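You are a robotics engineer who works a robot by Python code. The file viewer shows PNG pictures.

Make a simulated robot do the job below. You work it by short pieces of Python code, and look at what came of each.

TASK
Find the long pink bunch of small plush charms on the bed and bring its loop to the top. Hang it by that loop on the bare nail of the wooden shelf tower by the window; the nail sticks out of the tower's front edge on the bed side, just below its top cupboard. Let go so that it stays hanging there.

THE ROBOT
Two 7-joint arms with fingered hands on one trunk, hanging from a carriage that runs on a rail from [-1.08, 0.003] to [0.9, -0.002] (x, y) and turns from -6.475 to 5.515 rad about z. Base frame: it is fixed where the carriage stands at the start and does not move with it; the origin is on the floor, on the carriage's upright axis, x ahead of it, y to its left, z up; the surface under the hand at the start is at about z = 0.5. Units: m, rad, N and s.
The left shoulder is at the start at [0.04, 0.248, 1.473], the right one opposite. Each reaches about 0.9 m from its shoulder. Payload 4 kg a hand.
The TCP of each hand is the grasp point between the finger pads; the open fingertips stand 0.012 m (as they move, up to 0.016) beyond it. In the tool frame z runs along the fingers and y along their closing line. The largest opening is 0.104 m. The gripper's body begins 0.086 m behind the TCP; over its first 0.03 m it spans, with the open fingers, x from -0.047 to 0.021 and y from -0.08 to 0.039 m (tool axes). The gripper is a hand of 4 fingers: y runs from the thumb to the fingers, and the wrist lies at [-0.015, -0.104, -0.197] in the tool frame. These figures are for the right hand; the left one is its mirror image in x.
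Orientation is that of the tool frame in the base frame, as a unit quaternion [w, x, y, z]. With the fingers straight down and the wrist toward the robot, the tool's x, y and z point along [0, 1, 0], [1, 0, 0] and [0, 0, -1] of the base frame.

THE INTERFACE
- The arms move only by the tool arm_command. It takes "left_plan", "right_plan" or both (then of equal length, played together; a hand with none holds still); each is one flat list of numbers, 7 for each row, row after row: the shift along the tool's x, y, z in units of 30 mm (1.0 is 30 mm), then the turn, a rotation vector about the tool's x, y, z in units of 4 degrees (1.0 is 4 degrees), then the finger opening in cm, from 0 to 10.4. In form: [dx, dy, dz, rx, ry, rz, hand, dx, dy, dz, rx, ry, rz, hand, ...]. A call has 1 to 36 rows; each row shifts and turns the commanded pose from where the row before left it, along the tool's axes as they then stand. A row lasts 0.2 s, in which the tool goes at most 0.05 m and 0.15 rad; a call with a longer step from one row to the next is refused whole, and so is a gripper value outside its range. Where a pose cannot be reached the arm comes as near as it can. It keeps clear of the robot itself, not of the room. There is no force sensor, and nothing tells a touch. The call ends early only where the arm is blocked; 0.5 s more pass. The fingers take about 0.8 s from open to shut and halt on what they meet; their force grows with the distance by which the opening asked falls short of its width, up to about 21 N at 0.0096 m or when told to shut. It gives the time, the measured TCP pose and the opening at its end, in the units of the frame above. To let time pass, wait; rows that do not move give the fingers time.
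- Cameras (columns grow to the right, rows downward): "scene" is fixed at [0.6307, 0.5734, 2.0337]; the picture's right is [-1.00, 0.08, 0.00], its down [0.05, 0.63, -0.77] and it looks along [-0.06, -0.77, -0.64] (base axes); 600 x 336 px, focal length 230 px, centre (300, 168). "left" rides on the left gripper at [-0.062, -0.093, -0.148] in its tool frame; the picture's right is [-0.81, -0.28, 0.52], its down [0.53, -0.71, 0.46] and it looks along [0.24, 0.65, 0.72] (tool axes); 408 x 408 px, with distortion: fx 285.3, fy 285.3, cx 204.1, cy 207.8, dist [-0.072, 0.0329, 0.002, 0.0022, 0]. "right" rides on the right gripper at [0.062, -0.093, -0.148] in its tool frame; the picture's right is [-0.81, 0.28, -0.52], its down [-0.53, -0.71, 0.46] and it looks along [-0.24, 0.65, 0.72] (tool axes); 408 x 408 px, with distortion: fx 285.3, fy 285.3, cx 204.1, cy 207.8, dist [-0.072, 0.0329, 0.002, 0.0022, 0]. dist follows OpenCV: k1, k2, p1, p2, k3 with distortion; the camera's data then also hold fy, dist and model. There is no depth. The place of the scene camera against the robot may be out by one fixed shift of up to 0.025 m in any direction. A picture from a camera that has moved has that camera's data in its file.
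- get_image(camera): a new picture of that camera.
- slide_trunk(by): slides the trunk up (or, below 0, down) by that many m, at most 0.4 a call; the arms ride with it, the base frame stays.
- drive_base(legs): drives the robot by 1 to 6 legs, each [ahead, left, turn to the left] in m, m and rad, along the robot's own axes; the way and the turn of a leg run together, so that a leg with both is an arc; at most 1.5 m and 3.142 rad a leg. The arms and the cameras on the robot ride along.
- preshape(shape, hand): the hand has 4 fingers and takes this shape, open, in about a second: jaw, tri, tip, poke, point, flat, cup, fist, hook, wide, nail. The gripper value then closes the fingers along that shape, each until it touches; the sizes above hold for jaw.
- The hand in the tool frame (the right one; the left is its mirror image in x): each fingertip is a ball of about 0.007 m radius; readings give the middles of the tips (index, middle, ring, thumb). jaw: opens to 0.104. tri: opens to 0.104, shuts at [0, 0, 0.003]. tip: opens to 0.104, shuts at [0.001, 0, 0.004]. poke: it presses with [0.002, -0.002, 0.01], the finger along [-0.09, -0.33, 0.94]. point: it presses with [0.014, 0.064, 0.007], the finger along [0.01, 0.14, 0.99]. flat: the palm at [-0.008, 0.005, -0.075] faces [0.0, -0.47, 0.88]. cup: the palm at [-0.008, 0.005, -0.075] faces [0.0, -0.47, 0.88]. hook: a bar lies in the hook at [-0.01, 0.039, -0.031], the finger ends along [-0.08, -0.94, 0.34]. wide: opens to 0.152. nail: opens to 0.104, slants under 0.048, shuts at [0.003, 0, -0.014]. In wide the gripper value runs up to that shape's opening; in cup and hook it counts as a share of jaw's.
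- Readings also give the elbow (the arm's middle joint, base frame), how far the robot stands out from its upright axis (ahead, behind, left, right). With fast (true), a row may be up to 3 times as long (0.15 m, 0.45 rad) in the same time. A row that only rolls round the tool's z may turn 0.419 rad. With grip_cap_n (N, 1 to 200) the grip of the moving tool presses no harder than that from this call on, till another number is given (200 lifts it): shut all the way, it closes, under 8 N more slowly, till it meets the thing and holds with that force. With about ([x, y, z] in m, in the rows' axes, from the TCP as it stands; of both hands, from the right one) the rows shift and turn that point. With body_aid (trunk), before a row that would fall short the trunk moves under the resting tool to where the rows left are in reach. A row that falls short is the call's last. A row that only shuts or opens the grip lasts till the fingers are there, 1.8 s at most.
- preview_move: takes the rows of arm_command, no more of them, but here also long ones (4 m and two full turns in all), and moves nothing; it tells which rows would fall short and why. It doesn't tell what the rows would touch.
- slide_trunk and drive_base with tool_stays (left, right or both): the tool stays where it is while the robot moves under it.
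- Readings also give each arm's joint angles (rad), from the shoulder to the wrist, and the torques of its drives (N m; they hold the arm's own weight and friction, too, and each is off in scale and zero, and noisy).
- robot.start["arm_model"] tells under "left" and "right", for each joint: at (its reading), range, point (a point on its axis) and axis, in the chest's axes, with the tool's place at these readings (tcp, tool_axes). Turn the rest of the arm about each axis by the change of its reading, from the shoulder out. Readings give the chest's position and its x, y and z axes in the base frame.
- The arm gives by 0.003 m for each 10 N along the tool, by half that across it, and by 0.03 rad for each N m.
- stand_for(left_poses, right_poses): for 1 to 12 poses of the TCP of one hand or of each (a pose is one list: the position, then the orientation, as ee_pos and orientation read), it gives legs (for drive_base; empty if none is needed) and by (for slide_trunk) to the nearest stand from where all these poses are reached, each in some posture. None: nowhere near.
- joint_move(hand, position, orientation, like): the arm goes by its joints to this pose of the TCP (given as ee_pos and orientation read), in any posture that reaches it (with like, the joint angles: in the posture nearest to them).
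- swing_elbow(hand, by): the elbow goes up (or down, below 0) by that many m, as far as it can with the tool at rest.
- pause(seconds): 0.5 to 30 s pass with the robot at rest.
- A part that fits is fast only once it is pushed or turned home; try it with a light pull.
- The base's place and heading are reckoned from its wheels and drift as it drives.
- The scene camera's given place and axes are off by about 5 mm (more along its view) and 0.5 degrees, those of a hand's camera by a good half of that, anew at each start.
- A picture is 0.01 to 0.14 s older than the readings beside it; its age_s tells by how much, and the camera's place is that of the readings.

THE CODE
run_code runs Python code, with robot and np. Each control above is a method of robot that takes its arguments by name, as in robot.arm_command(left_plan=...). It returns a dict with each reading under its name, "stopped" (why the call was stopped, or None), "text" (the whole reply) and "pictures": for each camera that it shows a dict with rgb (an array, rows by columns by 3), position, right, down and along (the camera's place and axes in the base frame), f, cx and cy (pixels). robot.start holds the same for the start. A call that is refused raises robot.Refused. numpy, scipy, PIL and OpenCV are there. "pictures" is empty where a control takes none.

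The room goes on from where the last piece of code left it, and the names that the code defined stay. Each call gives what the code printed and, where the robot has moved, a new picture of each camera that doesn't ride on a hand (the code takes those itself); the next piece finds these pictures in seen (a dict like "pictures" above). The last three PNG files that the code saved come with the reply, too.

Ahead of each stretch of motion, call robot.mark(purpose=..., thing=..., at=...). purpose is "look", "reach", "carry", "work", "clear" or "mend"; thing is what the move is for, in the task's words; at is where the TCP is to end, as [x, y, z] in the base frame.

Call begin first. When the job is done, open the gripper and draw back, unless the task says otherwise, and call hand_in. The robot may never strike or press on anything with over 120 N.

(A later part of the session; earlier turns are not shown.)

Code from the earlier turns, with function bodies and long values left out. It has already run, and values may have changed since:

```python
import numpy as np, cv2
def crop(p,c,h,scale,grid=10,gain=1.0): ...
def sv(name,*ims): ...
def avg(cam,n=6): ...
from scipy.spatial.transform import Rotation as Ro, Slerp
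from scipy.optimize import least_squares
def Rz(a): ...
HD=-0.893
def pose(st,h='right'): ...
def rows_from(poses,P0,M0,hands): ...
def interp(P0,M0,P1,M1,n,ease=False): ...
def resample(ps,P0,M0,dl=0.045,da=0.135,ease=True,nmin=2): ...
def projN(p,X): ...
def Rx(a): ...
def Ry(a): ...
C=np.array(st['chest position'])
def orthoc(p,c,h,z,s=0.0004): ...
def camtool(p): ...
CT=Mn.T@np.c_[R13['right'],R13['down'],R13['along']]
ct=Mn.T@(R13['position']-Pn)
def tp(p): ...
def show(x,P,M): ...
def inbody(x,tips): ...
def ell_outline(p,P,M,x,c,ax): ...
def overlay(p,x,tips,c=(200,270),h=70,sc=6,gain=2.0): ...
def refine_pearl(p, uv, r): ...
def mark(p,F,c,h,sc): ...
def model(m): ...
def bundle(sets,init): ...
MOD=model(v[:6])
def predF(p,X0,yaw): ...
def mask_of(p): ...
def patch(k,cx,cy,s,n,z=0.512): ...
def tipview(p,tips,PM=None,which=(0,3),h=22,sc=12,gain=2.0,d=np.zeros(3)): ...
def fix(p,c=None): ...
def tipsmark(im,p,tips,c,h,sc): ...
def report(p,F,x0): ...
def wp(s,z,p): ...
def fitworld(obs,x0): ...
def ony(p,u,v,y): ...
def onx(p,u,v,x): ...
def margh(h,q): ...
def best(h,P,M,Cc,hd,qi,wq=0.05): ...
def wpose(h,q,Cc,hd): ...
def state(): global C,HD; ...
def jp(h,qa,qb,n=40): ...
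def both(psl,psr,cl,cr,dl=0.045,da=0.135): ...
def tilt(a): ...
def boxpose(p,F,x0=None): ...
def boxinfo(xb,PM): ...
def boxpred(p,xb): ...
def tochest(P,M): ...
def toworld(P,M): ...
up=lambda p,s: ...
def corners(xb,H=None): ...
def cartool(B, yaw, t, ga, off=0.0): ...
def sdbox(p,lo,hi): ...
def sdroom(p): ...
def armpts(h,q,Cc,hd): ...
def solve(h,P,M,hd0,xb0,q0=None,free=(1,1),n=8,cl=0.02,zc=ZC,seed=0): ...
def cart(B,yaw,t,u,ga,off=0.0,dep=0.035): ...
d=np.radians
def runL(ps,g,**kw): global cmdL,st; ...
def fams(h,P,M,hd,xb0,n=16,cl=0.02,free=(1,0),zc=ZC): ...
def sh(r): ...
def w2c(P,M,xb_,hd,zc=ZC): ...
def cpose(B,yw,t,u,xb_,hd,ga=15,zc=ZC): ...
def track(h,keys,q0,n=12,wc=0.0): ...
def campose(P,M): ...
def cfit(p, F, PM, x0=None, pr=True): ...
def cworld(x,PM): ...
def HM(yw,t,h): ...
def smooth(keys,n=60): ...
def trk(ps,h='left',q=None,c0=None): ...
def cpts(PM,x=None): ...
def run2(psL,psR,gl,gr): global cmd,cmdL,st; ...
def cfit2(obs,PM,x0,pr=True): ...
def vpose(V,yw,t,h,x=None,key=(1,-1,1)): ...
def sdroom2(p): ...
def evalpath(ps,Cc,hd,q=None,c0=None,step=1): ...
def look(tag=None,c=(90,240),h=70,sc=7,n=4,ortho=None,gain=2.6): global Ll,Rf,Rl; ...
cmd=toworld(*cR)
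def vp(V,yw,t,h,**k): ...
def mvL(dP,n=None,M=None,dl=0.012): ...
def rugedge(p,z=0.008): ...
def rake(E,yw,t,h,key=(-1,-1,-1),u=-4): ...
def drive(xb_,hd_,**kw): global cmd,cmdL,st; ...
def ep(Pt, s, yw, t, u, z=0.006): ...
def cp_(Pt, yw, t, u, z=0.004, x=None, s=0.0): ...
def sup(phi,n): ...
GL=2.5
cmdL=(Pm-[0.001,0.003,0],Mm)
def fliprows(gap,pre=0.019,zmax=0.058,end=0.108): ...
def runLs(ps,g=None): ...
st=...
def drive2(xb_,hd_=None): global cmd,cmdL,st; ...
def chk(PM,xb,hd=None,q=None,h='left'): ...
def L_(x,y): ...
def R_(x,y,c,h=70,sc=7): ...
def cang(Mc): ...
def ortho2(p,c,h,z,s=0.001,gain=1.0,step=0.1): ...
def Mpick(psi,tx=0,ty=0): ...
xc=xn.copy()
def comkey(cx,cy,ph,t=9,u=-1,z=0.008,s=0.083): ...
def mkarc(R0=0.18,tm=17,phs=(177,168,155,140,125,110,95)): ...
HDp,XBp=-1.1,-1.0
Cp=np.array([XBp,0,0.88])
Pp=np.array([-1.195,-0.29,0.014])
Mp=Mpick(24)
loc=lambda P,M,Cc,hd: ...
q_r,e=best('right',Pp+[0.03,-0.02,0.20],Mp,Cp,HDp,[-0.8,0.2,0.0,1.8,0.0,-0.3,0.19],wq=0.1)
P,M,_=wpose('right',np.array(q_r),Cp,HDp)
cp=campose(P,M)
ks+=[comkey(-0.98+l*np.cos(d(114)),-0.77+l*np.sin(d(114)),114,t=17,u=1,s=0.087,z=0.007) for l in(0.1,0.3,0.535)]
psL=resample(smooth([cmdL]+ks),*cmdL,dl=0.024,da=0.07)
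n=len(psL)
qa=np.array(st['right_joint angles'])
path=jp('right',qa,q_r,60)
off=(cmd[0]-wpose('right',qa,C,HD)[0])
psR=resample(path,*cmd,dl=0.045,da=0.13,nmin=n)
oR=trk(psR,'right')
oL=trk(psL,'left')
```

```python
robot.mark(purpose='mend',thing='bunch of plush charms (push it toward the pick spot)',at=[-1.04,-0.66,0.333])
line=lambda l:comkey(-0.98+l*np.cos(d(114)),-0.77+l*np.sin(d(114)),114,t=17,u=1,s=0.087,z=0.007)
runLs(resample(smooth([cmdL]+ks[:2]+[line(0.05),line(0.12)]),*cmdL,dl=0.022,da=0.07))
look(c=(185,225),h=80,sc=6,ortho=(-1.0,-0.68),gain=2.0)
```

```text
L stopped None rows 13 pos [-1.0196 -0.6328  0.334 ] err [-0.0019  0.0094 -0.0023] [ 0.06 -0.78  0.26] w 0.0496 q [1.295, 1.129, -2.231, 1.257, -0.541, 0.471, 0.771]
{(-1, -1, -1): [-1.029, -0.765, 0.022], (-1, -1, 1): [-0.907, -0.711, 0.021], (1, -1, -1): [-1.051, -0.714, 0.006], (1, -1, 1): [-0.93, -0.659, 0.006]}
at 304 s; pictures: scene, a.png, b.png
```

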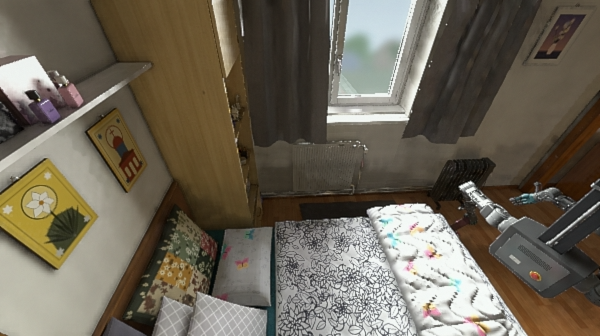

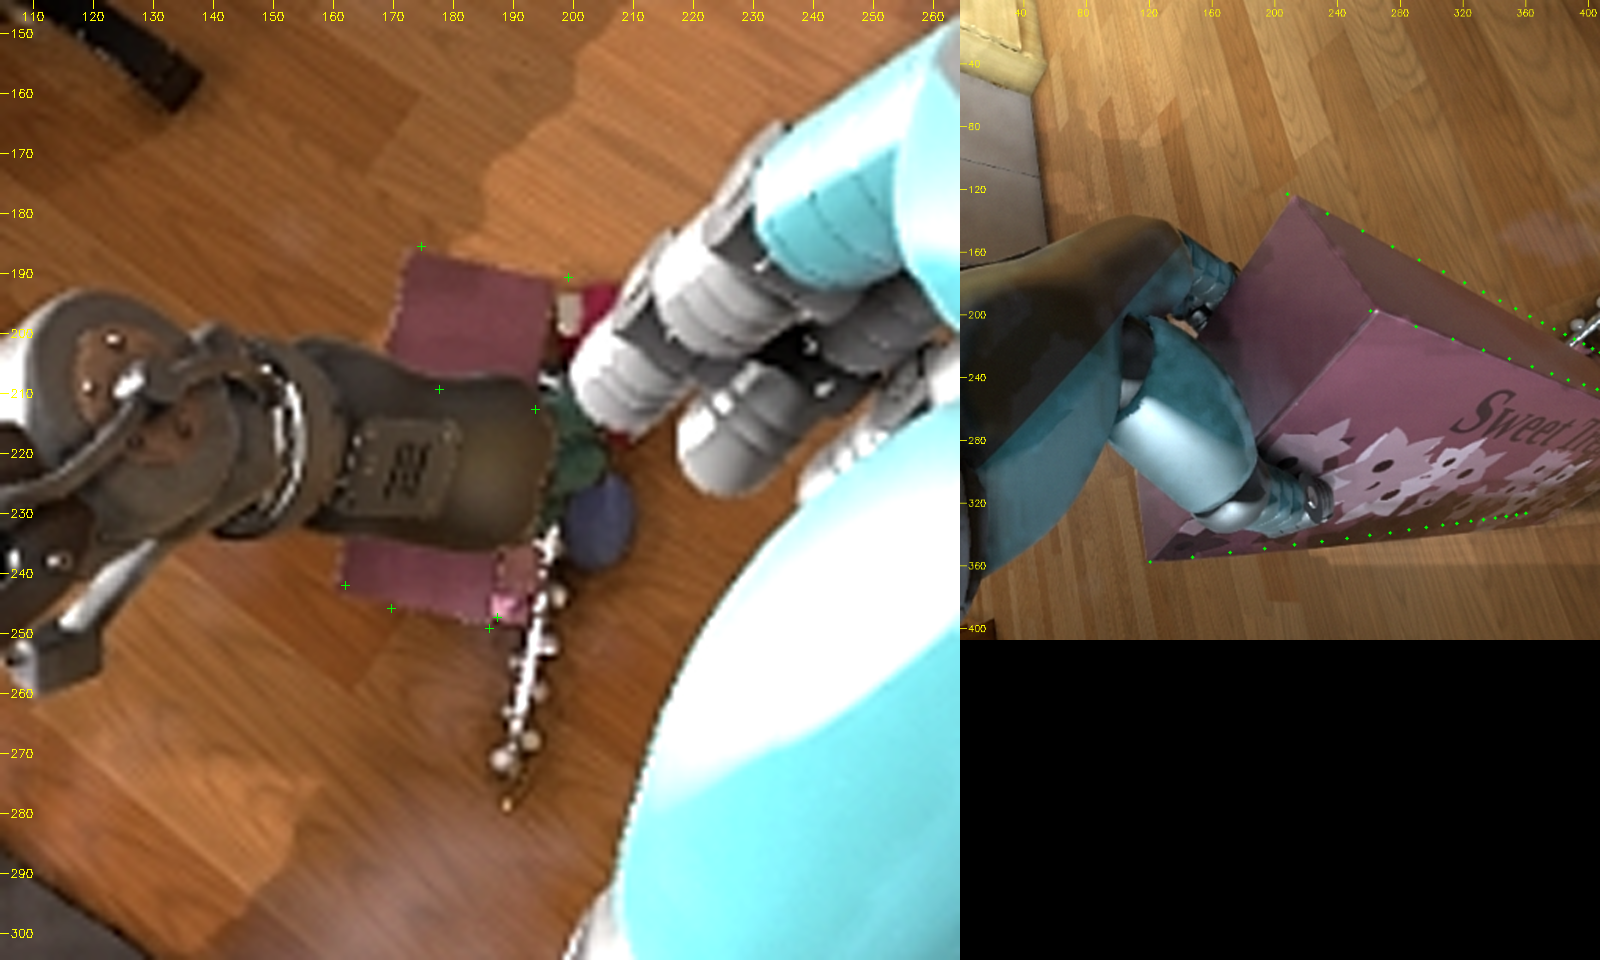

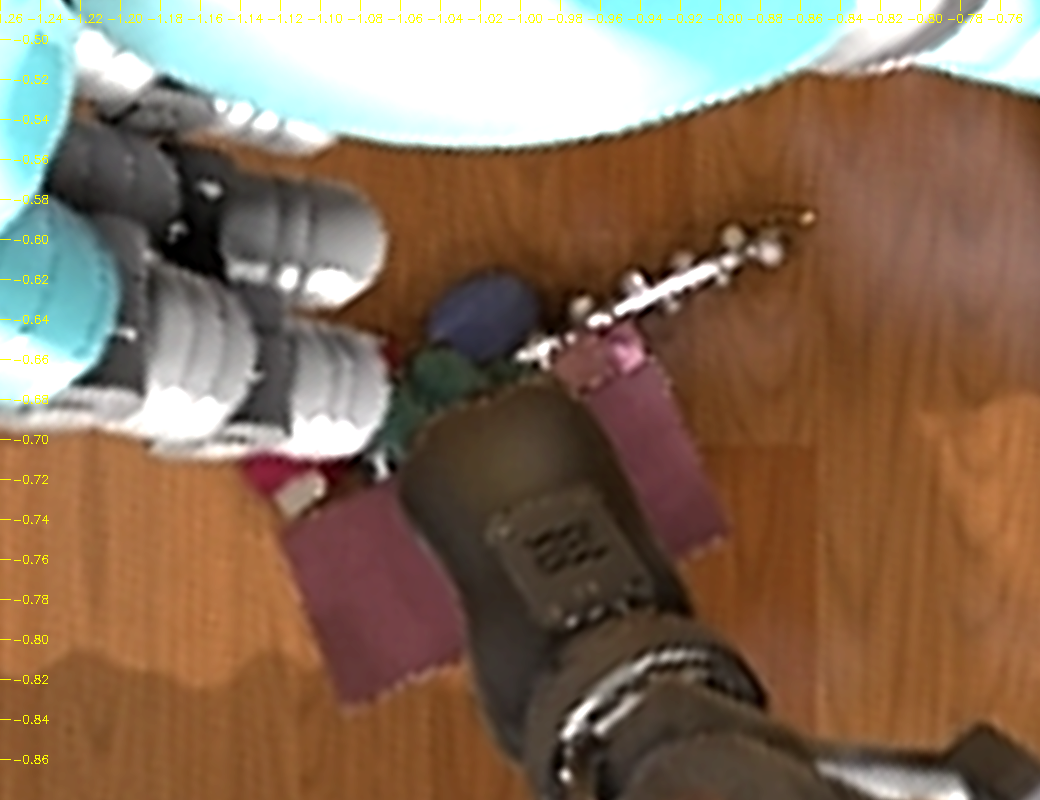

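```python
qa=np.array(st['right_joint angles']);path=jp('right',qa,q_r,60)
psR=resample(path,*cmd,dl=0.046,da=0.14)
psL=resample(smooth([cmdL,line(0.3),line(0.535)]),*cmdL,dl=0.024,da=0.07);n=len(psL);m=len(psR)-n;print(n,m)
psL2=[cmdL]*m+psL
oR=trk(psR,'right');oL=trk(psL2,'left');mn=[]
for i in range(len(psR)):
    _,_,A,r=armpts('right',oR[i][0],C,HD);_,_,B,rb=armpts('left',oL[i][0],C,HD)
    mn.append(((np.linalg.norm(A[:,None]-B[None],axis=2)-r[:,None]-rb[None]).min(),(sdroom2(A)-r).min(),oR[i][1],oL[i][1]))
mn=np.array(mn);print(mn[:,:2].min(0).round(3),mn[:,2:].max(0).round(2),oR[-1][0].round(2),oL[-1][0].round(2))
pv=robot.preview_move(right_plan=rows_from(psR[:m],*cmd,9.0))['text'];print(pv[:80])
if mn[:,0].min()>0.06 and mn[:,1].min()>0.04 and pv.startswith('every'):
    robot.mark(purpose='mend',thing='bunch of plush charms (right hand gets ready to pick it up)',at=psR[-1][0].round(3).tolist())
    st=robot.arm_command(right_plan=rows_from(psR[:m],*cmd,9.0));cmd=psR[m-1];state();print(st['stopped'],pose(st)[0]-cmd[0],st['right_joint angles'])
    pv=robot.preview_move(right_plan=rows_from(psR[m:],*cmd,9.0),left_plan=rows_from(psL,*cmdL,GL))['text'];print(pv[:80])
    if pv.startswith('every') and st['stopped'] is None:
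        robot.mark(purpose='mend',thing='bunch of plush charms (push it to the pick spot)',at=psL[-1][0].round(3).tolist())
        run2(psL,psR[m:],GL,9.0)
        Ll=avg('left',1);Rl=avg('right',2);sv('a.png',crop(Rl,(204,204),204,2,grid=40,gain=1.3),crop(Ll,(204,204),204,2,grid=40,gain=1.3))
```

```text
20 25
[0.151 0.047] [0. 0.] [-0.81 -0.02  0.14  1.78  0.33 -0.34 -0.3 ] [ 1.    0.59 -1.73  1.53 -2.25  0.64  2.61]
every row is in reach
right fingertips at the last pose, as now bent (base frame
None [-0.0084  0.0062 -0.002 ] [0.532, 0.129, -0.876, 1.539, 0.232, 0.29, -1.121]
every row is in reach
left fingertips at the last pose, as now bent (base frame)
left stopped None [-1.1898 -0.2536  0.3314] err [-0.0033  0.0094 -0.0049] [-0.2 -1.1  0.6] w 0.0499 q [1.124, 0.522, -1.915, 1.487, -2.21, 0.565, 2.737] elb [-0.9017, -0.4622, 0.743]
right stopped None [-1.0439  0.2095  0.2094] err [-0.0076  0.0054 -0.0024] [-0.5 -0.2  0. ] w 0.091 q [-0.778, -0.014, 0.166, 1.747, 0.407, -0.354, -0.375] elb [-0.6781, 0.2918, 0.6288]
at 314 s; pictures: scene, a.png
```

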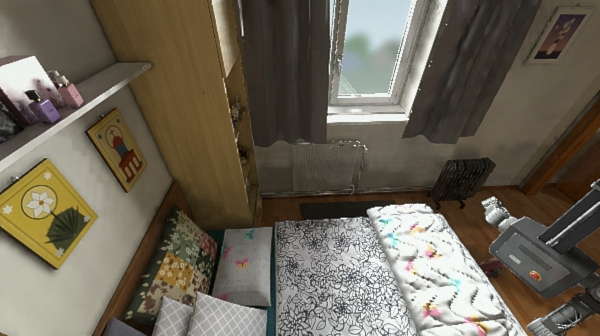

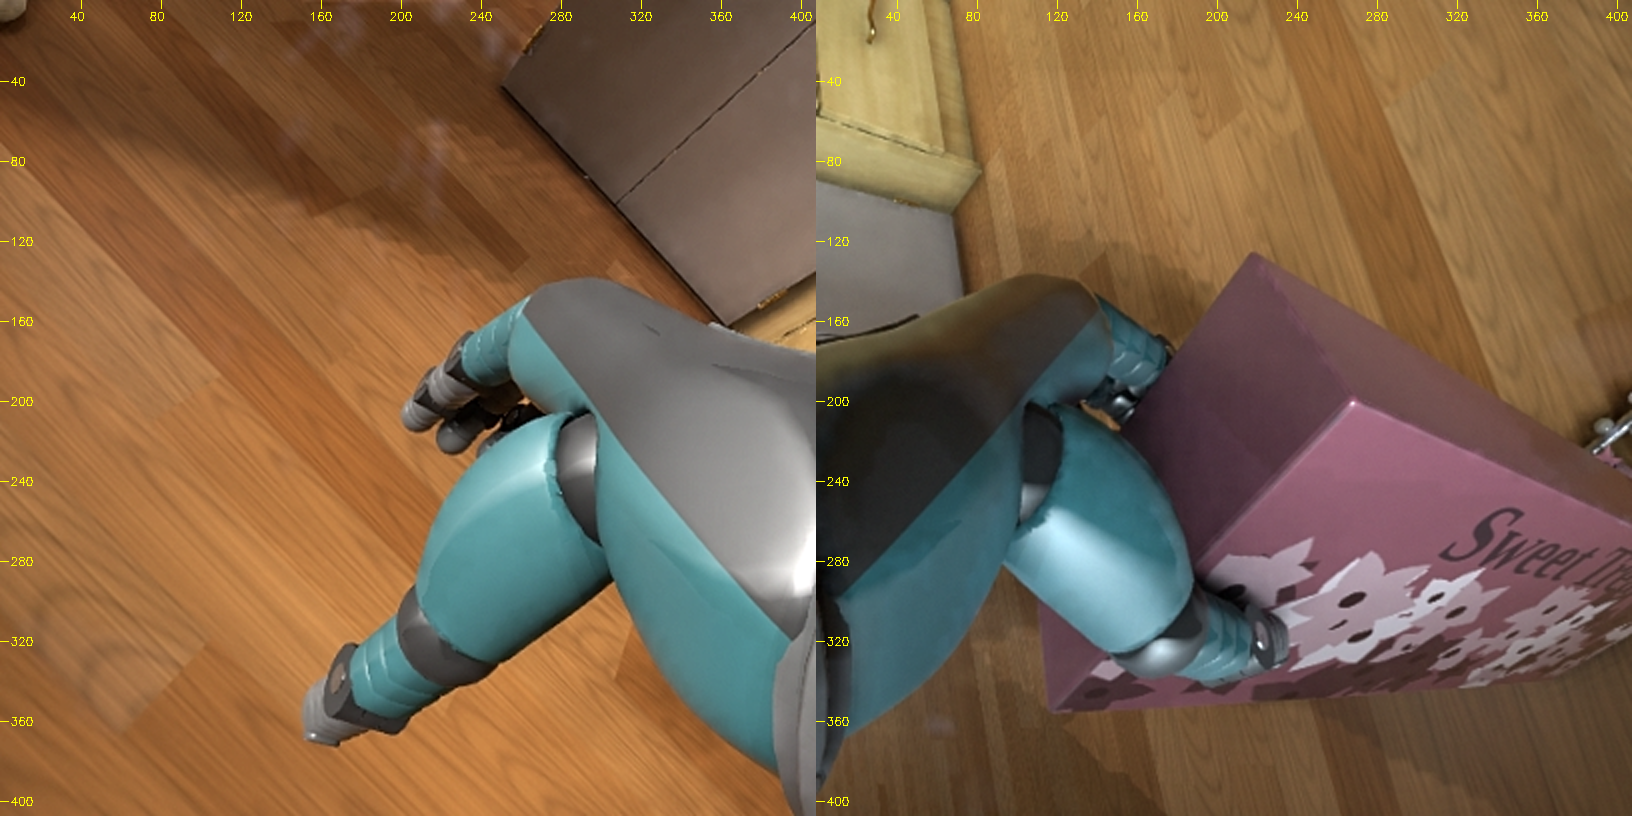

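```python
bias=pose(st,'left')[0]-cmdL[0]
Pc=C+Rz(HD)@np.array([0.40,0.03,0])+[0,0,0];print(Pc)
k1=comkey(-1.19,-0.305,114,t=10,u=1,s=0.087,z=0.03)
def lpose(P,yw,t=0,u=1,x=None):
    x=xc if x is None else x
    return np.array(P,float),HM(yw,t,u)@Rz(-x[4])@Rx(-x[3])@Ry(x[2])
for zz in(0.50,0.58):
    k3=lpose([Pc[0],Pc[1],zz],118)
    k2=(0.5*(k1[0]+k3[0])+[0,-0.06,0],lpose([0,0,0],116,3)[1])
    ps=resample(smooth([cmdL,k1,k2,k3]),*cmdL,dl=0.035,da=0.07);o=trk(ps,'left');q_=o[-1][0];print(zz,len(ps),q_.round(2),max(e for _,e in o),min(margh('left',q) for q,_ in o))
    for hd in(-2.8,-2.2,-1.6,-1.1):
        P,M,A,r=armpts('left',q_,Cp,hd);_,_,B,rb=armpts('right',np.array(st['right_joint angles']),Cp,hd)
        print('  ',hd,P.round(2),'cl %.3f(%d) carton %.3f right %.3f arms %.2f'%((sdroom2(A)-r).min(),(sdroom2(A)-r).argmin(),sdroom2(cpts((P,M))).min(),(sdroom2(B)-rb).min(),(np.linalg.norm(A[:,None]-B[None],axis=2)-r[:,None]-rb[None]).min()),'E',A[1].round(2))
    print(projN(campose(P,M*1) | dict(position=P+M@(ct*[-1,1,1]),right=M@(-CT[:,0]*[-1,1,1]),down=M@(CT[:,1]*[-1,1,1]),along=M@(CT[:,2]*[-1,1,1])),np.array([Pp,Pp+0.19*Mp[:,0],Pp+[0,0,0.2]])).round(0))
```

```text
[-1.1136 -0.1629  0.8799]
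0.5 11 [ 0.38  0.65 -0.94  2.18 -2.52  1.09  2.63] 0.002530722620518461 0.28877211564776095
   -2.8 [-1.37 -0.16  0.5 ] cl 0.303(1) carton 0.610 right 0.230 arms 0.34 E [-1.01 -0.45  0.63]
   -2.2 [-1.21 -0.34  0.5 ] cl 0.097(1) carton 0.472 right 0.393 arms 0.34 E [-0.75 -0.38  0.63]
   -1.6 [-0.98 -0.4   0.5 ] cl 0.007(1) carton 0.265 right 0.524 arms 0.34 E [-0.58 -0.17  0.63]
   -1.1 [-0.79 -0.34  0.5 ] cl -0.013(1) carton 0.049 right 0.442 arms 0.34 E [-0.55  0.05  0.63]
[[421.  70.]
 [502. 133.]
 [380.   7.]]
0.58 13 [ 0.41  0.57 -0.79  2.3  -2.44  1.34  2.64] 0.003368513149764241 0.21439055959758813
   -2.8 [-1.37 -0.16  0.58] cl 0.323(1) carton 0.611 right 0.230 arms 0.38 E [-1.03 -0.44  0.63]
   -2.2 [-1.21 -0.34  0.58] cl 0.109(1) carton 0.472 right 0.393 arms 0.38 E [-0.77 -0.38  0.63]
   -1.6 [-0.98 -0.4   0.58] cl 0.020(1) carton 0.265 right 0.524 arms 0.38 E [-0.6  -0.19  0.63]
   -1.1 [-0.79 -0.34  0.58] cl -0.011(1) carton 0.049 right 0.442 arms 0.38 E [-0.56  0.03  0.63]
[[433.  88.]
 [508. 149.]
 [399.  36.]]
at 314 s; pictures: none, as the robot has not moved
```

```python
HDp,XBp=-1.27,-1.05;Cp=np.array([XBp,0,0.88])
for dP in([0,0,0],[0.02,-0.03,0]):
    qp,e=best('right',Pp+dP,Mp,Cp,HDp,[-0.1,0.1,0,0.4,0,0.4,0.1],wq=0.1);print(qp.round(2),e)
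k1=comkey(-1.186,-0.308,114,t=11,u=1,s=0.087,z=0.025)
k3=lpose(cmdL[0]+[0.04,-0.04,0.11],114)
ps=resample(smooth([cmdL,k1,k3]),*cmdL,dl=0.03,da=0.07);o=trk(ps,'left');q_=o[-1][0];print(len(ps),q_.round(2),max(e for _,e in o),min(margh('left',q) for q,_ in o))
for hd in(-2.8,-2.2,-1.6,HDp):
    P,M,A,r=armpts('left',q_,Cp,hd);_,_,B,rb=armpts('right',np.array(st['right_joint angles']),Cp,hd)
    print('  ',hd,P.round(2),'cl %.3f(%d) carton %.3f right %.3f arms %.2f'%((sdroom2(A)-r).min(),(sdroom2(A)-r).argmin(),sdroom2(cpts((P,M))).min(),(sdroom2(B)-rb).min(),(np.linalg.norm(A[:,None]-B[None],axis=2)-r[:,None]-rb[None]).min()),'E',A[1].round(2),'ymin',cpts((P,M))[:,1].min().round(2))
def camL(P,M): 
    m=np.array([-1,1,1]);return campose(P,M)|dict(position=P+M@(ct*m),right=M@(-CT[:,0]*m),down=M@(CT[:,1]*m),along=M@(CT[:,2]*m))
print(projN(camL(P,M),np.array([Pp,Pp+0.19*Mp[:,0],Pp+[0,0,0.2]])).round(0))
P,M,_=wpose('right',np.array(st['right_joint angles']),Cp,HDp);print(P,projN(campose(P,M),np.array([Pp,Pp+0.1*Mp[:,0],Pp+0.19*Mp[:,0],Pp-0.12*Mp[:,0]])).round(0).tolist())
```

```text
[-0.07  0.04 -0.16  0.4   0.01  0.32  0.04] 0.024364696799001353
[ 0.06  0.02 -0.21  0.25  0.1   0.34 -0.  ] 0.2188553248515588
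8 [ 1.16  0.98 -1.77  1.89 -1.92  0.44  2.41] 0.0005692192587562184 0.3714515477917488
   -2.8 [-1.45 -0.3   0.45] cl 0.451(0) carton 0.693 right 0.275 arms 0.45 E [-1.09 -0.55  0.79] ymin -0.36
   -2.2 [-1.21 -0.48  0.45] cl 0.251(1) carton 0.467 right 0.441 arms 0.45 E [-0.78 -0.48  0.79] ymin -0.55
   -1.6 [-0.91 -0.48  0.45] cl 0.132(9) carton 0.202 right 0.574 arms 0.45 E [-0.55 -0.24  0.79] ymin -0.55
   -1.27 [-0.76 -0.41  0.45] cl 0.031(11) carton 0.033 right 0.525 arms 0.45 E [-0.5  -0.07  0.79] ymin -0.49
[[387.  49.]
 [488.  80.]
 [337. -19.]]
[-1.2715 -0.2853  0.2086] [[72.0, 268.0], [-22.0, 236.0], [-129.0, 202.0], [165.0, 299.0]]
at 314 s; pictures: none, as the robot has not moved
```

```python
HDp,XBp=-1.2,-1.04;Cp=np.array([XBp,0,0.88])
qp,e=best('right',Pp+[0.01,-0.01,0],Mp,Cp,HDp,[-0.1,0.1,0,0.4,0,0.4,0.1],wq=0.1);print(qp.round(2),e)
Pc=C+Rz(HD)@np.array([0.51,0.01,0])
k1=comkey(-1.187,-0.306,114,t=15,u=1,s=0.087,z=0.02)
k2=comkey(-1.19,-0.30,114,t=11,u=1,s=0.087,z=0.07)
k3=lpose([Pc[0],Pc[1],0.47],114)
ps=resample(smooth([cmdL,k1,k2,k3]),*cmdL,dl=0.03,da=0.07);o=trk(ps,'left');q_=o[-1][0];print(len(ps),q_.round(2),max(e for _,e in o),min(margh('left',q) for q,_ in o))
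print([(cworld(xc,(p+bias,m))[0][(1,-1,1)]).round(3).tolist() for p,m in ps])
ok=True
for hd in(-2.8,-2.2,-1.6,HDp):
    P,M,A,r=armpts('left',q_,Cp,hd);_,_,B,rb=armpts('right',np.array(st['right_joint angles']),Cp,hd)
    ok&=(sdroom2(A)-r).min()>0.06 and sdroom2(cpts((P,M))).min()>0.06
    print('  ',hd,P.round(2),'cl %.3f(%d) carton %.3f right %.3f arms %.2f'%((sdroom2(A)-r).min(),(sdroom2(A)-r).argmin(),sdroom2(cpts((P,M))).min(),(sdroom2(B)-rb).min(),(np.linalg.norm(A[:,None]-B[None],axis=2)-r[:,None]-rb[None]).min()),'E',A[1].round(2))
print(ok)
```

```text
[-0.09  0.04 -0.09  0.42 -0.    0.32  0.06] 0.016174245120466616
11 [ 0.99  0.61 -1.46  1.75 -2.16  0.71  2.62] 0.0010106084329167494 0.36126337150914534
[[-1.101, -0.287, 0.004], [-1.094, -0.299, 0.012], [-1.092, -0.304, 0.034], [-1.094, -0.3, 0.061], [-1.103, -0.281, 0.087], [-1.117, -0.25, 0.106], [-1.132, -0.218, 0.118], [-1.148, -0.185, 0.126], [-1.163, -0.152, 0.13], [-1.173, -0.13, 0.131], [-1.178, -0.119, 0.132]]
   -2.8 [-1.52 -0.18  0.47] cl 0.454(0) carton 0.759 right 0.266 arms 0.39 E [-1.16 -0.48  0.73]
   -2.2 [-1.33 -0.42  0.47] cl 0.247(1) carton 0.589 right 0.431 arms 0.39 E [-0.87 -0.47  0.73]
   -1.6 [-1.04 -0.51  0.47] cl 0.116(1) carton 0.333 right 0.564 arms 0.39 E [-0.64 -0.29  0.73]
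   -1.2 [-0.85 -0.47  0.47] cl 0.074(1) carton 0.111 right 0.502 arms 0.39 E [-0.56 -0.11  0.73]
True
at 314 s; pictures: none, as the robot has not moved
```

```python
robot.mark(purpose='mend',thing='carton (lift it clear of the bunch)',at=k3[0].round(3).tolist())
if runLs(ps):
    _,_,A,r=armpts('left',np.array(st['left_joint angles']),Cp,HDp);print('cl',(sdroom2(A)-r).min())
    if (sdroom2(A)-r).min()>0.055:
        robot.mark(purpose='mend',thing='bunch of plush charms (bring the right hand over it)',at=[-1.24,-0.30,0.21])
        cL=tochest(*pose(st,'left'));cR=tochest(*pose(st,'right'));x_,y_,h0=st['robot x, y, heading'];dx=XBp-x_
        st=robot.drive_base(legs=[[dx*np.cos(h0),-dx*np.sin(h0),0],[0,0,HDp-h0]]);state()
        cmdL=pose(st,'left');cmd=pose(st,'right');bias=np.zeros(3)
        print(st['stopped'],st['robot x, y, heading'],cmd[0],cmdL[0],st['time'])
        Ll=avg('left',1);Rl=avg('right',3);sv('a.png',crop(Rl,(204,204),204,2,grid=40,gain=1.3),crop(Ll,(204,204),204,2,grid=40,gain=1.3))
```

```text
L stopped None rows 11 pos [-1.2314 -0.1721  0.4656] err [-0.0076  0.0097 -0.0044] [-0.05 -0.66  0.32] w 0.0501 q [1.208, 0.572, -1.728, 1.712, -2.115, 0.583, 2.78]
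cl 0.11760125596658028
None [-1.0379, 0.0027, -1.201] [-1.2423 -0.2968  0.209 ] [-0.8559 -0.4753  0.4661] 323.0
at 323 s; pictures: scene, a.png
```

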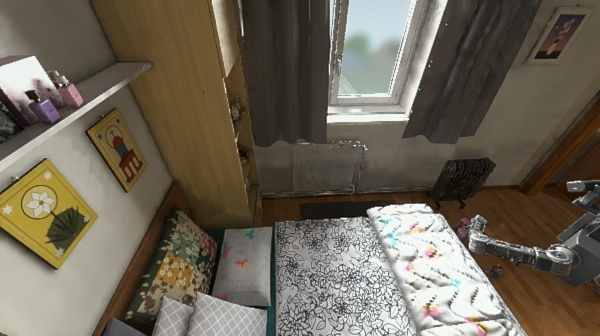

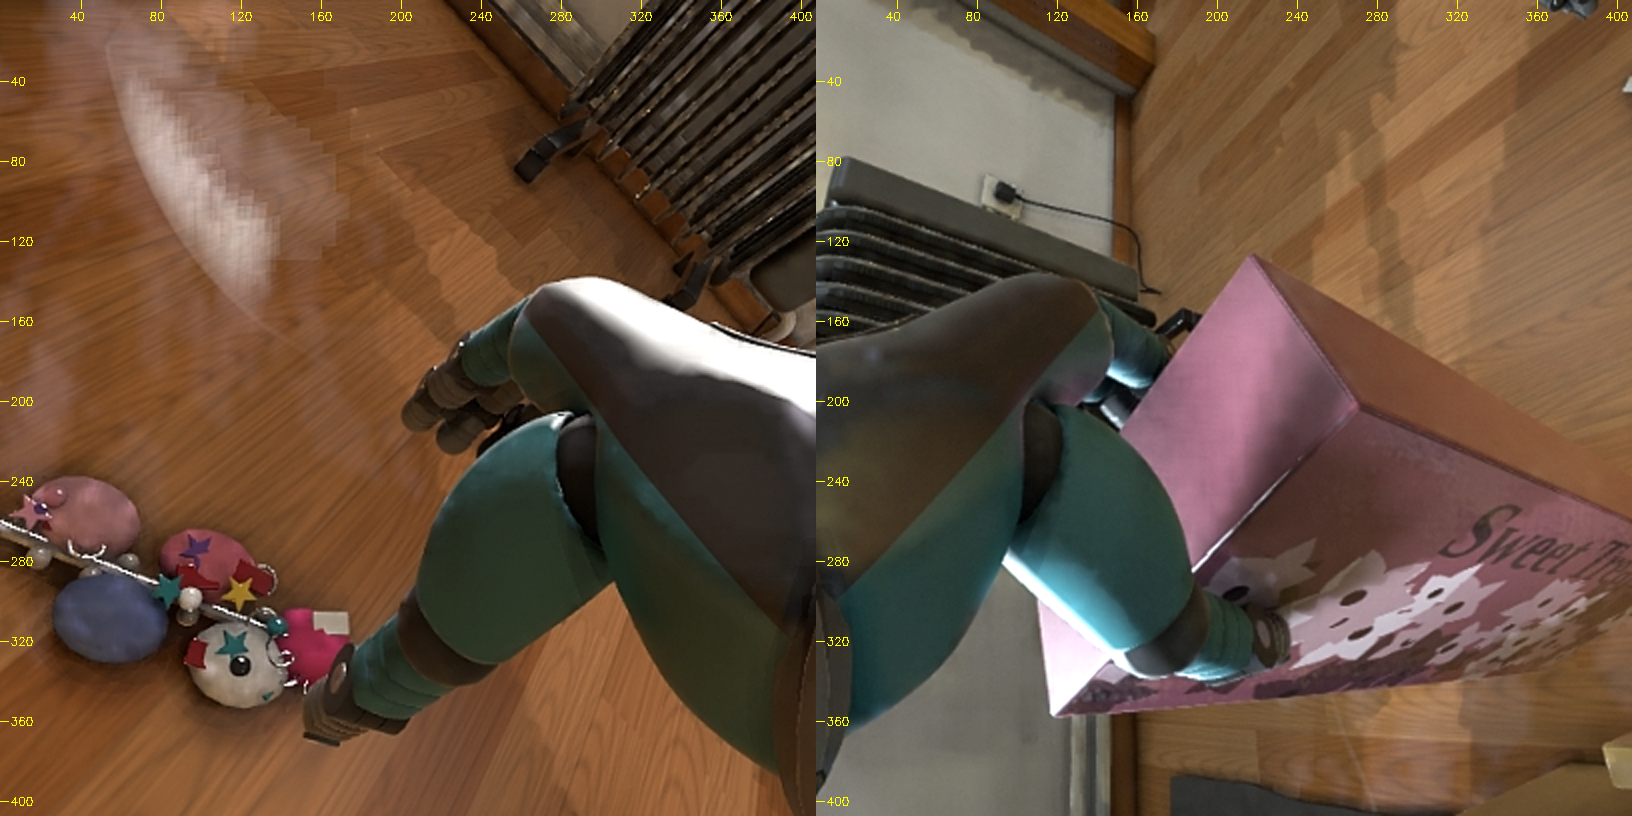

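```python
Rl=avg('right',8);Rf=fix(Rl)
sv('a.png',crop(Rl,(92,295),92,6,grid=10,gain=1.6))
Rg=dict(Rf);sv('b.png',orthoc(Rg,(-1.185,-0.285),(0.14,0.11),0.014,s=0.00025))
print({k:(v*1000).round(1).tolist() for k,v in MOD.items()})
print(st['right_fingertips'],st['right_width'])
```

```text
{'apex': [18.0, 0.0, 0.0], 'e1': [1.0, 11.0, 0.0], 'e2': [1.0, -11.0, 0.0], 'b1': [-7.0, -7.2, -0.5], 'b2': [-20.8, 7.2, -0.5], 'b3': [-34.5, -7.2, -0.5], 'b4': [-48.3, 7.2, -0.5], 'b5': [-62.1, -7.2, -0.5], 'b6': [-75.8, 7.2, -0.5], 'stem': [0.0, 0.0, 0.0], 'pink': [-112.5, -22.8, 0.0], 'blue': [-150.0, 22.0, 0.0], 'red': [-186.0, -22.8, 0.0], 'white': [-222.5, 21.0, 0.0], 'mag': [-260.0, -2.0, 0.0]}
[[0.0066, 0.0527, 0.0044], [-0.011, 0.0526, 0.004], [-0.0285, 0.0534, 0.0003], [0.0007, -0.0529, 0.0031]] 0.091
at 323 s; pictures: a.png, b.png
```

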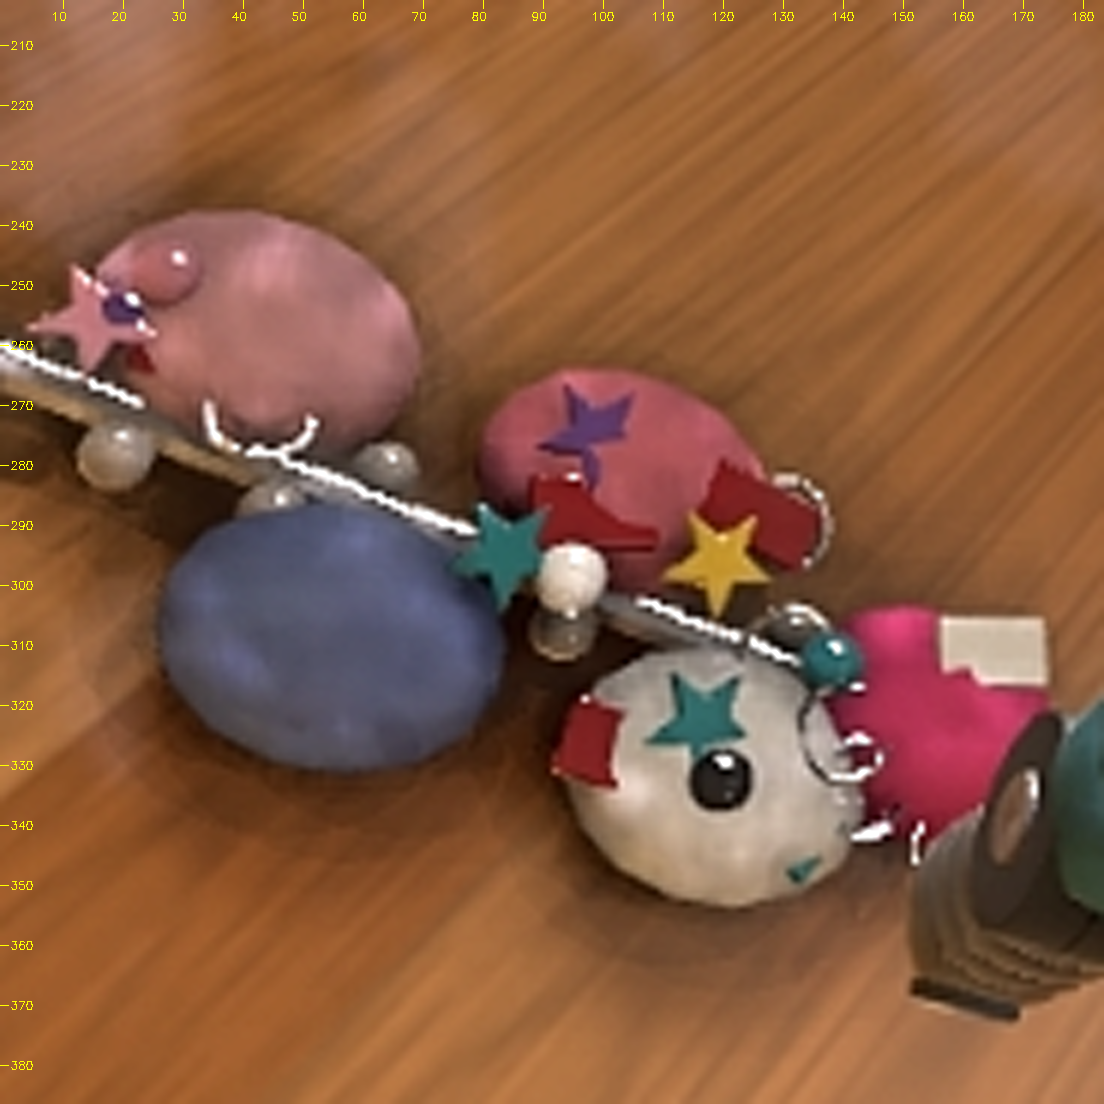

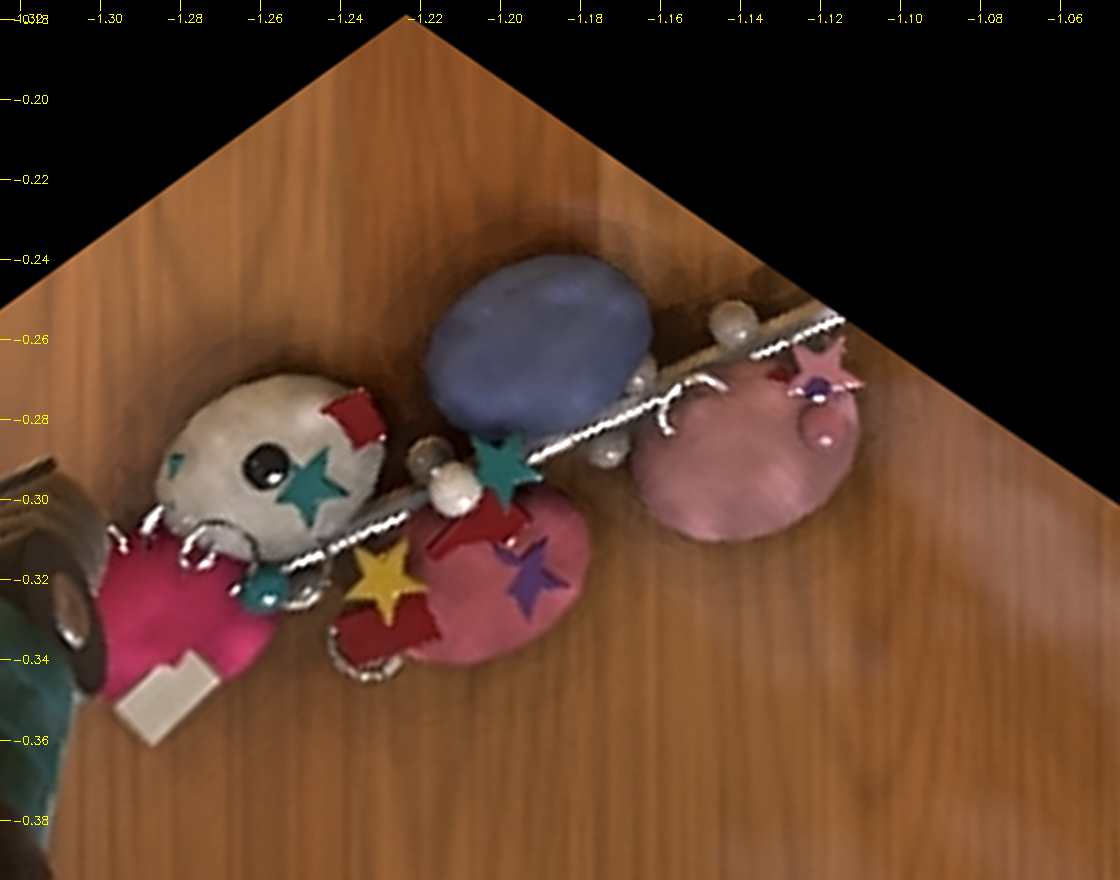

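```python
def sideview(p,P,M,xpl,mir=1,s=0.0002,gain=2.0,tips=None):
    ys=np.arange(-0.09,0.09,s);zs=np.arange(-0.08,0.03,s);Y,Z=np.meshgrid(ys,zs)
    W=P+np.c_[np.full(Y.size,xpl*mir),Y.ravel(),Z.ravel()]@M.T;uv=projN(p,W).astype(np.float32)
    im=np.clip(cv2.remap(p['rgb'],uv[:,0].reshape(Y.shape),uv[:,1].reshape(Y.shape),cv2.INTER_CUBIC)*gain,0,255).astype(np.uint8)
    for y in np.arange(-0.08,0.081,0.02):
        cv2.putText(im,'%d'%round(y*1000),(int((y+0.09)/s)-12,14),0,0.45,(255,255,0))
        for z in np.arange(-0.06,0.021,0.02): cv2.drawMarker(im,(int((y+0.09)/s),int((z+0.08)/s)),(0,255,255),cv2.MARKER_CROSS,6,1)
    for z in np.arange(-0.06,0.021,0.02): cv2.putText(im,'%d'%round(z*1000),(2,int((z+0.08)/s)+4),0,0.45,(255,255,0))
    for t_ in tips: cv2.circle(im,(int((t_[1]+0.09)/s),int((t_[2]+0.08)/s)),int(0.007/s),(0,255,0),1)
    return im
a=sideview(Rl,*tp(Rl),0.006,tips=[st['right_fingertips'][i] for i in(0,3)])
Ll=avg('left',6);b=sideview(Ll,*pose(st,'left'),0.006,-1,tips=[st['left_fingertips'][i] for i in(0,3)])
sv('a.png',np.vstack([a,b]))
```

```text
at 323 s; pictures: a.png
```

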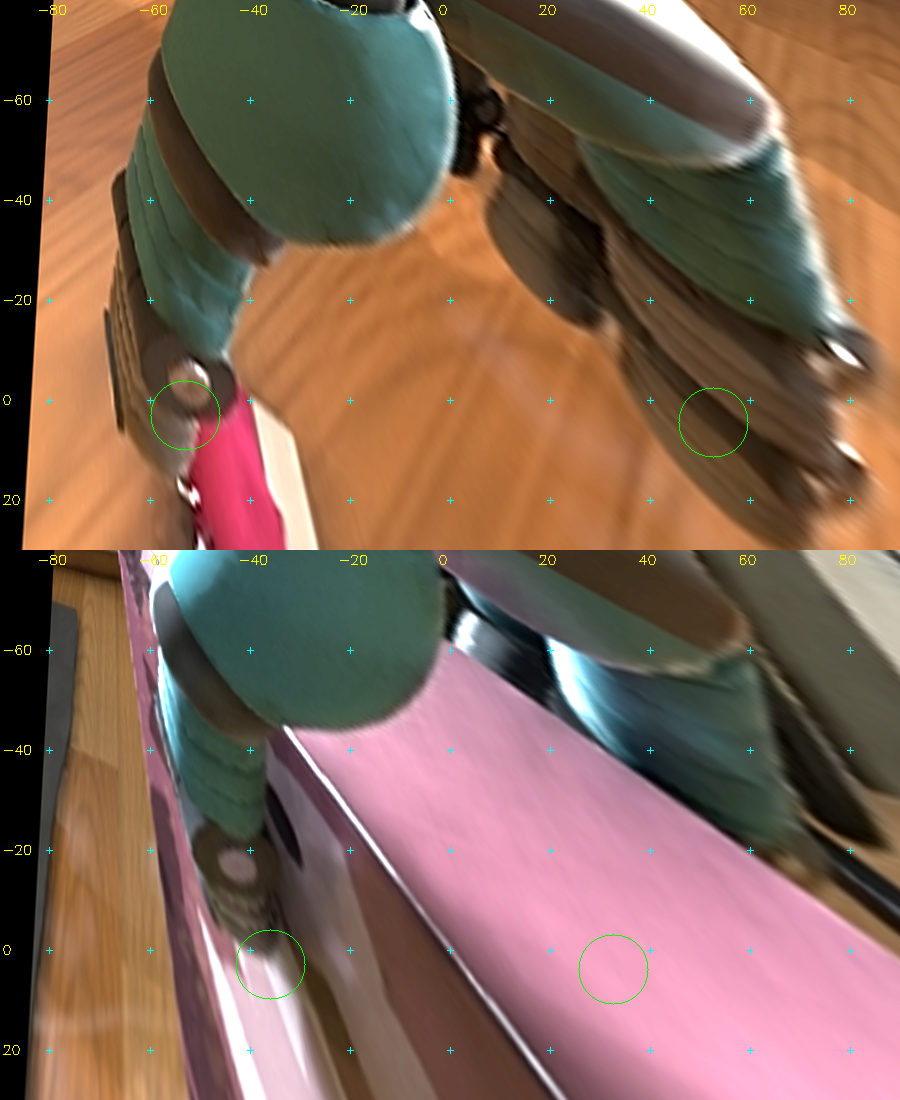

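```python
def fit2d(F):
    def f(x):
        R2=Rz(x[2])[:2,:2];return np.concatenate([x[:2]+R2@MOD[k][:2]-np.array(v) for k,v in F.items()])
    s=least_squares(f,[-1.04,-0.22,0.4]);print('origin',s.x[:2].round(4),'psi %.1f'%np.degrees(s.x[2]),'res mm',(s.fun*1000).round(1));return s.x
bx=fit2d(dict(pink=(-1.1385,-0.288),blue=(-1.190,-0.2615),red=(-1.2055,-0.319),white=(-1.2575,-0.292)))
def gpose(bx,a,b,z): 
    return np.r_[bx[:2]+Rz(bx[2])[:2,:2]@[a,b],z],Mpick(np.degrees(bx[2]))
g0=gpose(bx,-0.146,0.002,0.0125);g1=gpose(bx,-0.146,0.002,0.055);g2=gpose(bx,-0.15,0.0,0.10);print(g0[0])
ps=resample(smooth([cmd,g2,g1]),*cmd,dl=0.03,da=0.1)
pv=robot.preview_move(right_plan=rows_from(ps+interp(*g1,*g0,2),*cmd,10.4))['text'];print(pv[:300])
if pv.startswith('every'):
    robot.mark(purpose='mend',thing='bunch of plush charms (pick it up from the floor)',at=g0[0].round(3).tolist())
    st=robot.arm_command(right_plan=rows_from(ps,*cmd,10.4));cmd=ps[-1];state()
    P,M=pose(st);print(st['stopped'],P-cmd[0],np.degrees(Ro.from_matrix(M@cmd[1].T).as_rotvec()).round(2),st['right_joint angles'],st['right_fingertips'],C)
    Rl=avg('right',6);Rf=fix(Rl)
    sv('a.png',crop(Rl,(170,270),140,4,grid=20,gain=1.6))
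    sv('b.png',orthoc(Rf,(-1.185,-0.285),(0.14,0.11),0.014,s=0.00025))
```

```text
origin [-1.0445 -0.2222] psi 23.6 res mm [ 0.1 -0.3 -0.7 -0.8 -0.2  1.3  0.8 -0.3]
[-1.179  -0.279   0.0125]
every row is in reach
right fingertips at the last pose, as now bent (base frame): [[-1.152, -0.324, 0.009], [-1.167, -0.331, 0.009], [-1.182, -0.338, 0.013], [-1.199, -0.23, 0.01]]
None [-0.0002 -0.0001 -0.0004] [-0.02  0.11  0.  ] [-0.375, 0.063, -0.11, 0.941, 0.384, 0.089, -0.307] [[0.0059, 0.0572, 0.0033], [-0.0112, 0.0587, 0.0039], [-0.0275, 0.0604, 0.0001], [0.0, -0.0591, 0.0021]] [-1.0397  0.0036  0.8782]
at 325 s; pictures: scene, a.png, b.png
```

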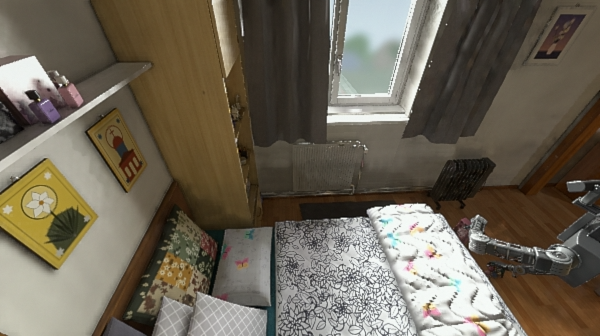

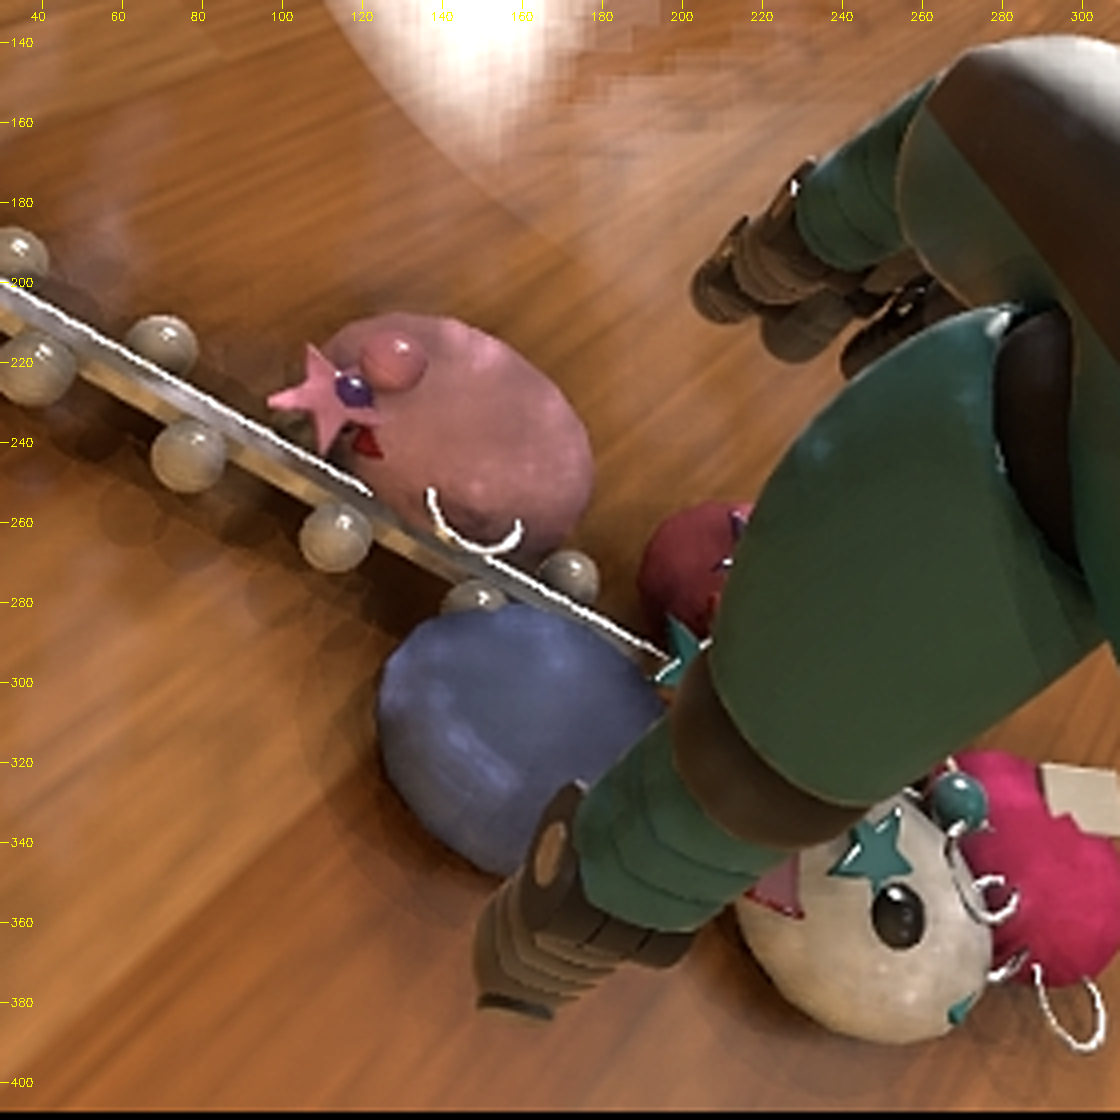

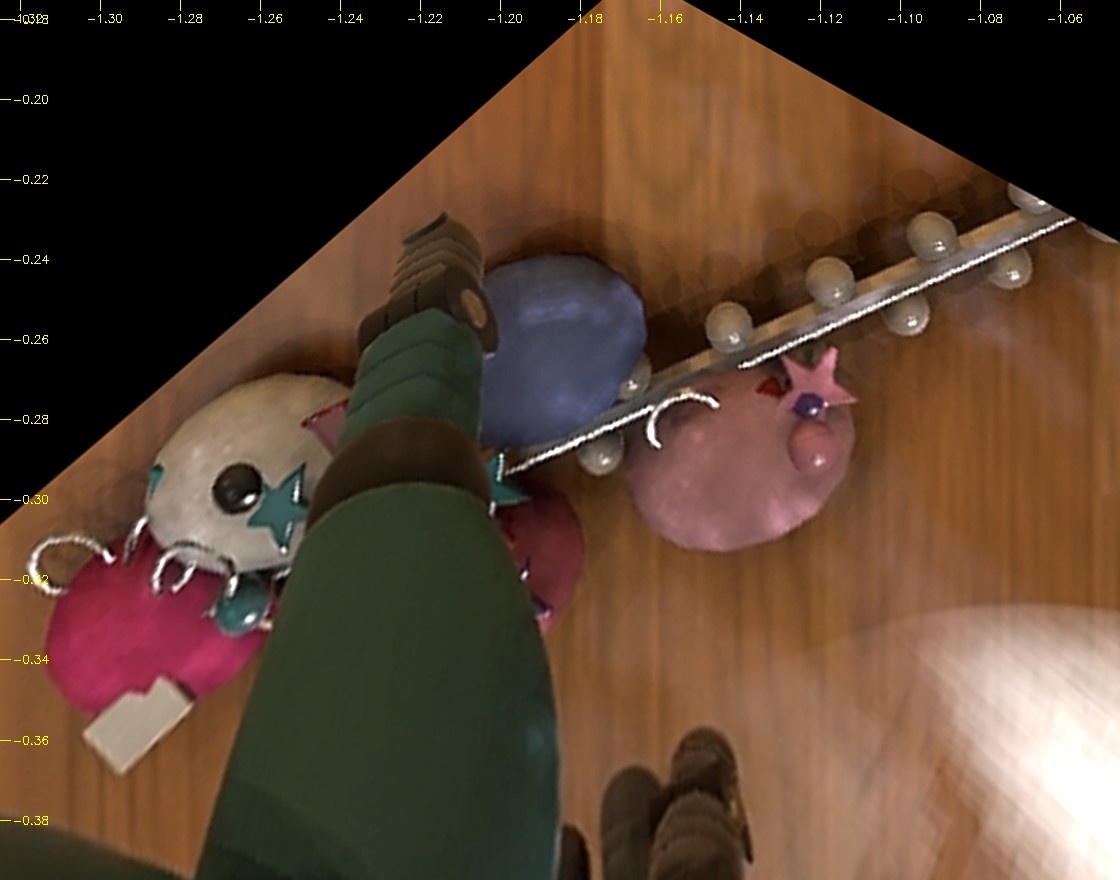

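```python
bx[:2]+=[-0.001,-0.0008]
g0=gpose(bx,-0.146,0.002,0.0135)
ps=interp(*cmd,*g0,3,ease=True)
st=robot.arm_command(right_plan=rows_from(ps+[g0],*cmd,np.array([10.4,10.4,10.4,0.0])),grip_cap_n=7);cmd=g0;state()
P,M=pose(st);print(st['stopped'],P-cmd[0],np.degrees(Ro.from_matrix(M@cmd[1].T).as_rotvec()).round(2),st['right_joint angles'],st['right_fingertips'],st['right_width'],st['time'])
Rl=avg('right',6);Rf=fix(Rl);R0im=Rl
sv('a.png',crop(Rl,(170,270),140,4,grid=20,gain=1.6))
sv('b.png',orthoc(Rf,(-1.185,-0.285),(0.14,0.11),0.014,s=0.00025))
```

```text
None [0.001  0.0002 0.0003] [0.09 0.14 0.  ] [-0.129, 0.077, -0.293, 0.469, 0.391, 0.326, -0.147] [[0.0065, 0.0551, 0.0046], [-0.0105, 0.0384, 0.0032], [-0.0279, 0.0495, 0.0005], [0.0006, -0.0491, 0.0032]] 0.0819 327.4
at 327 s; pictures: scene, a.png, b.png
```

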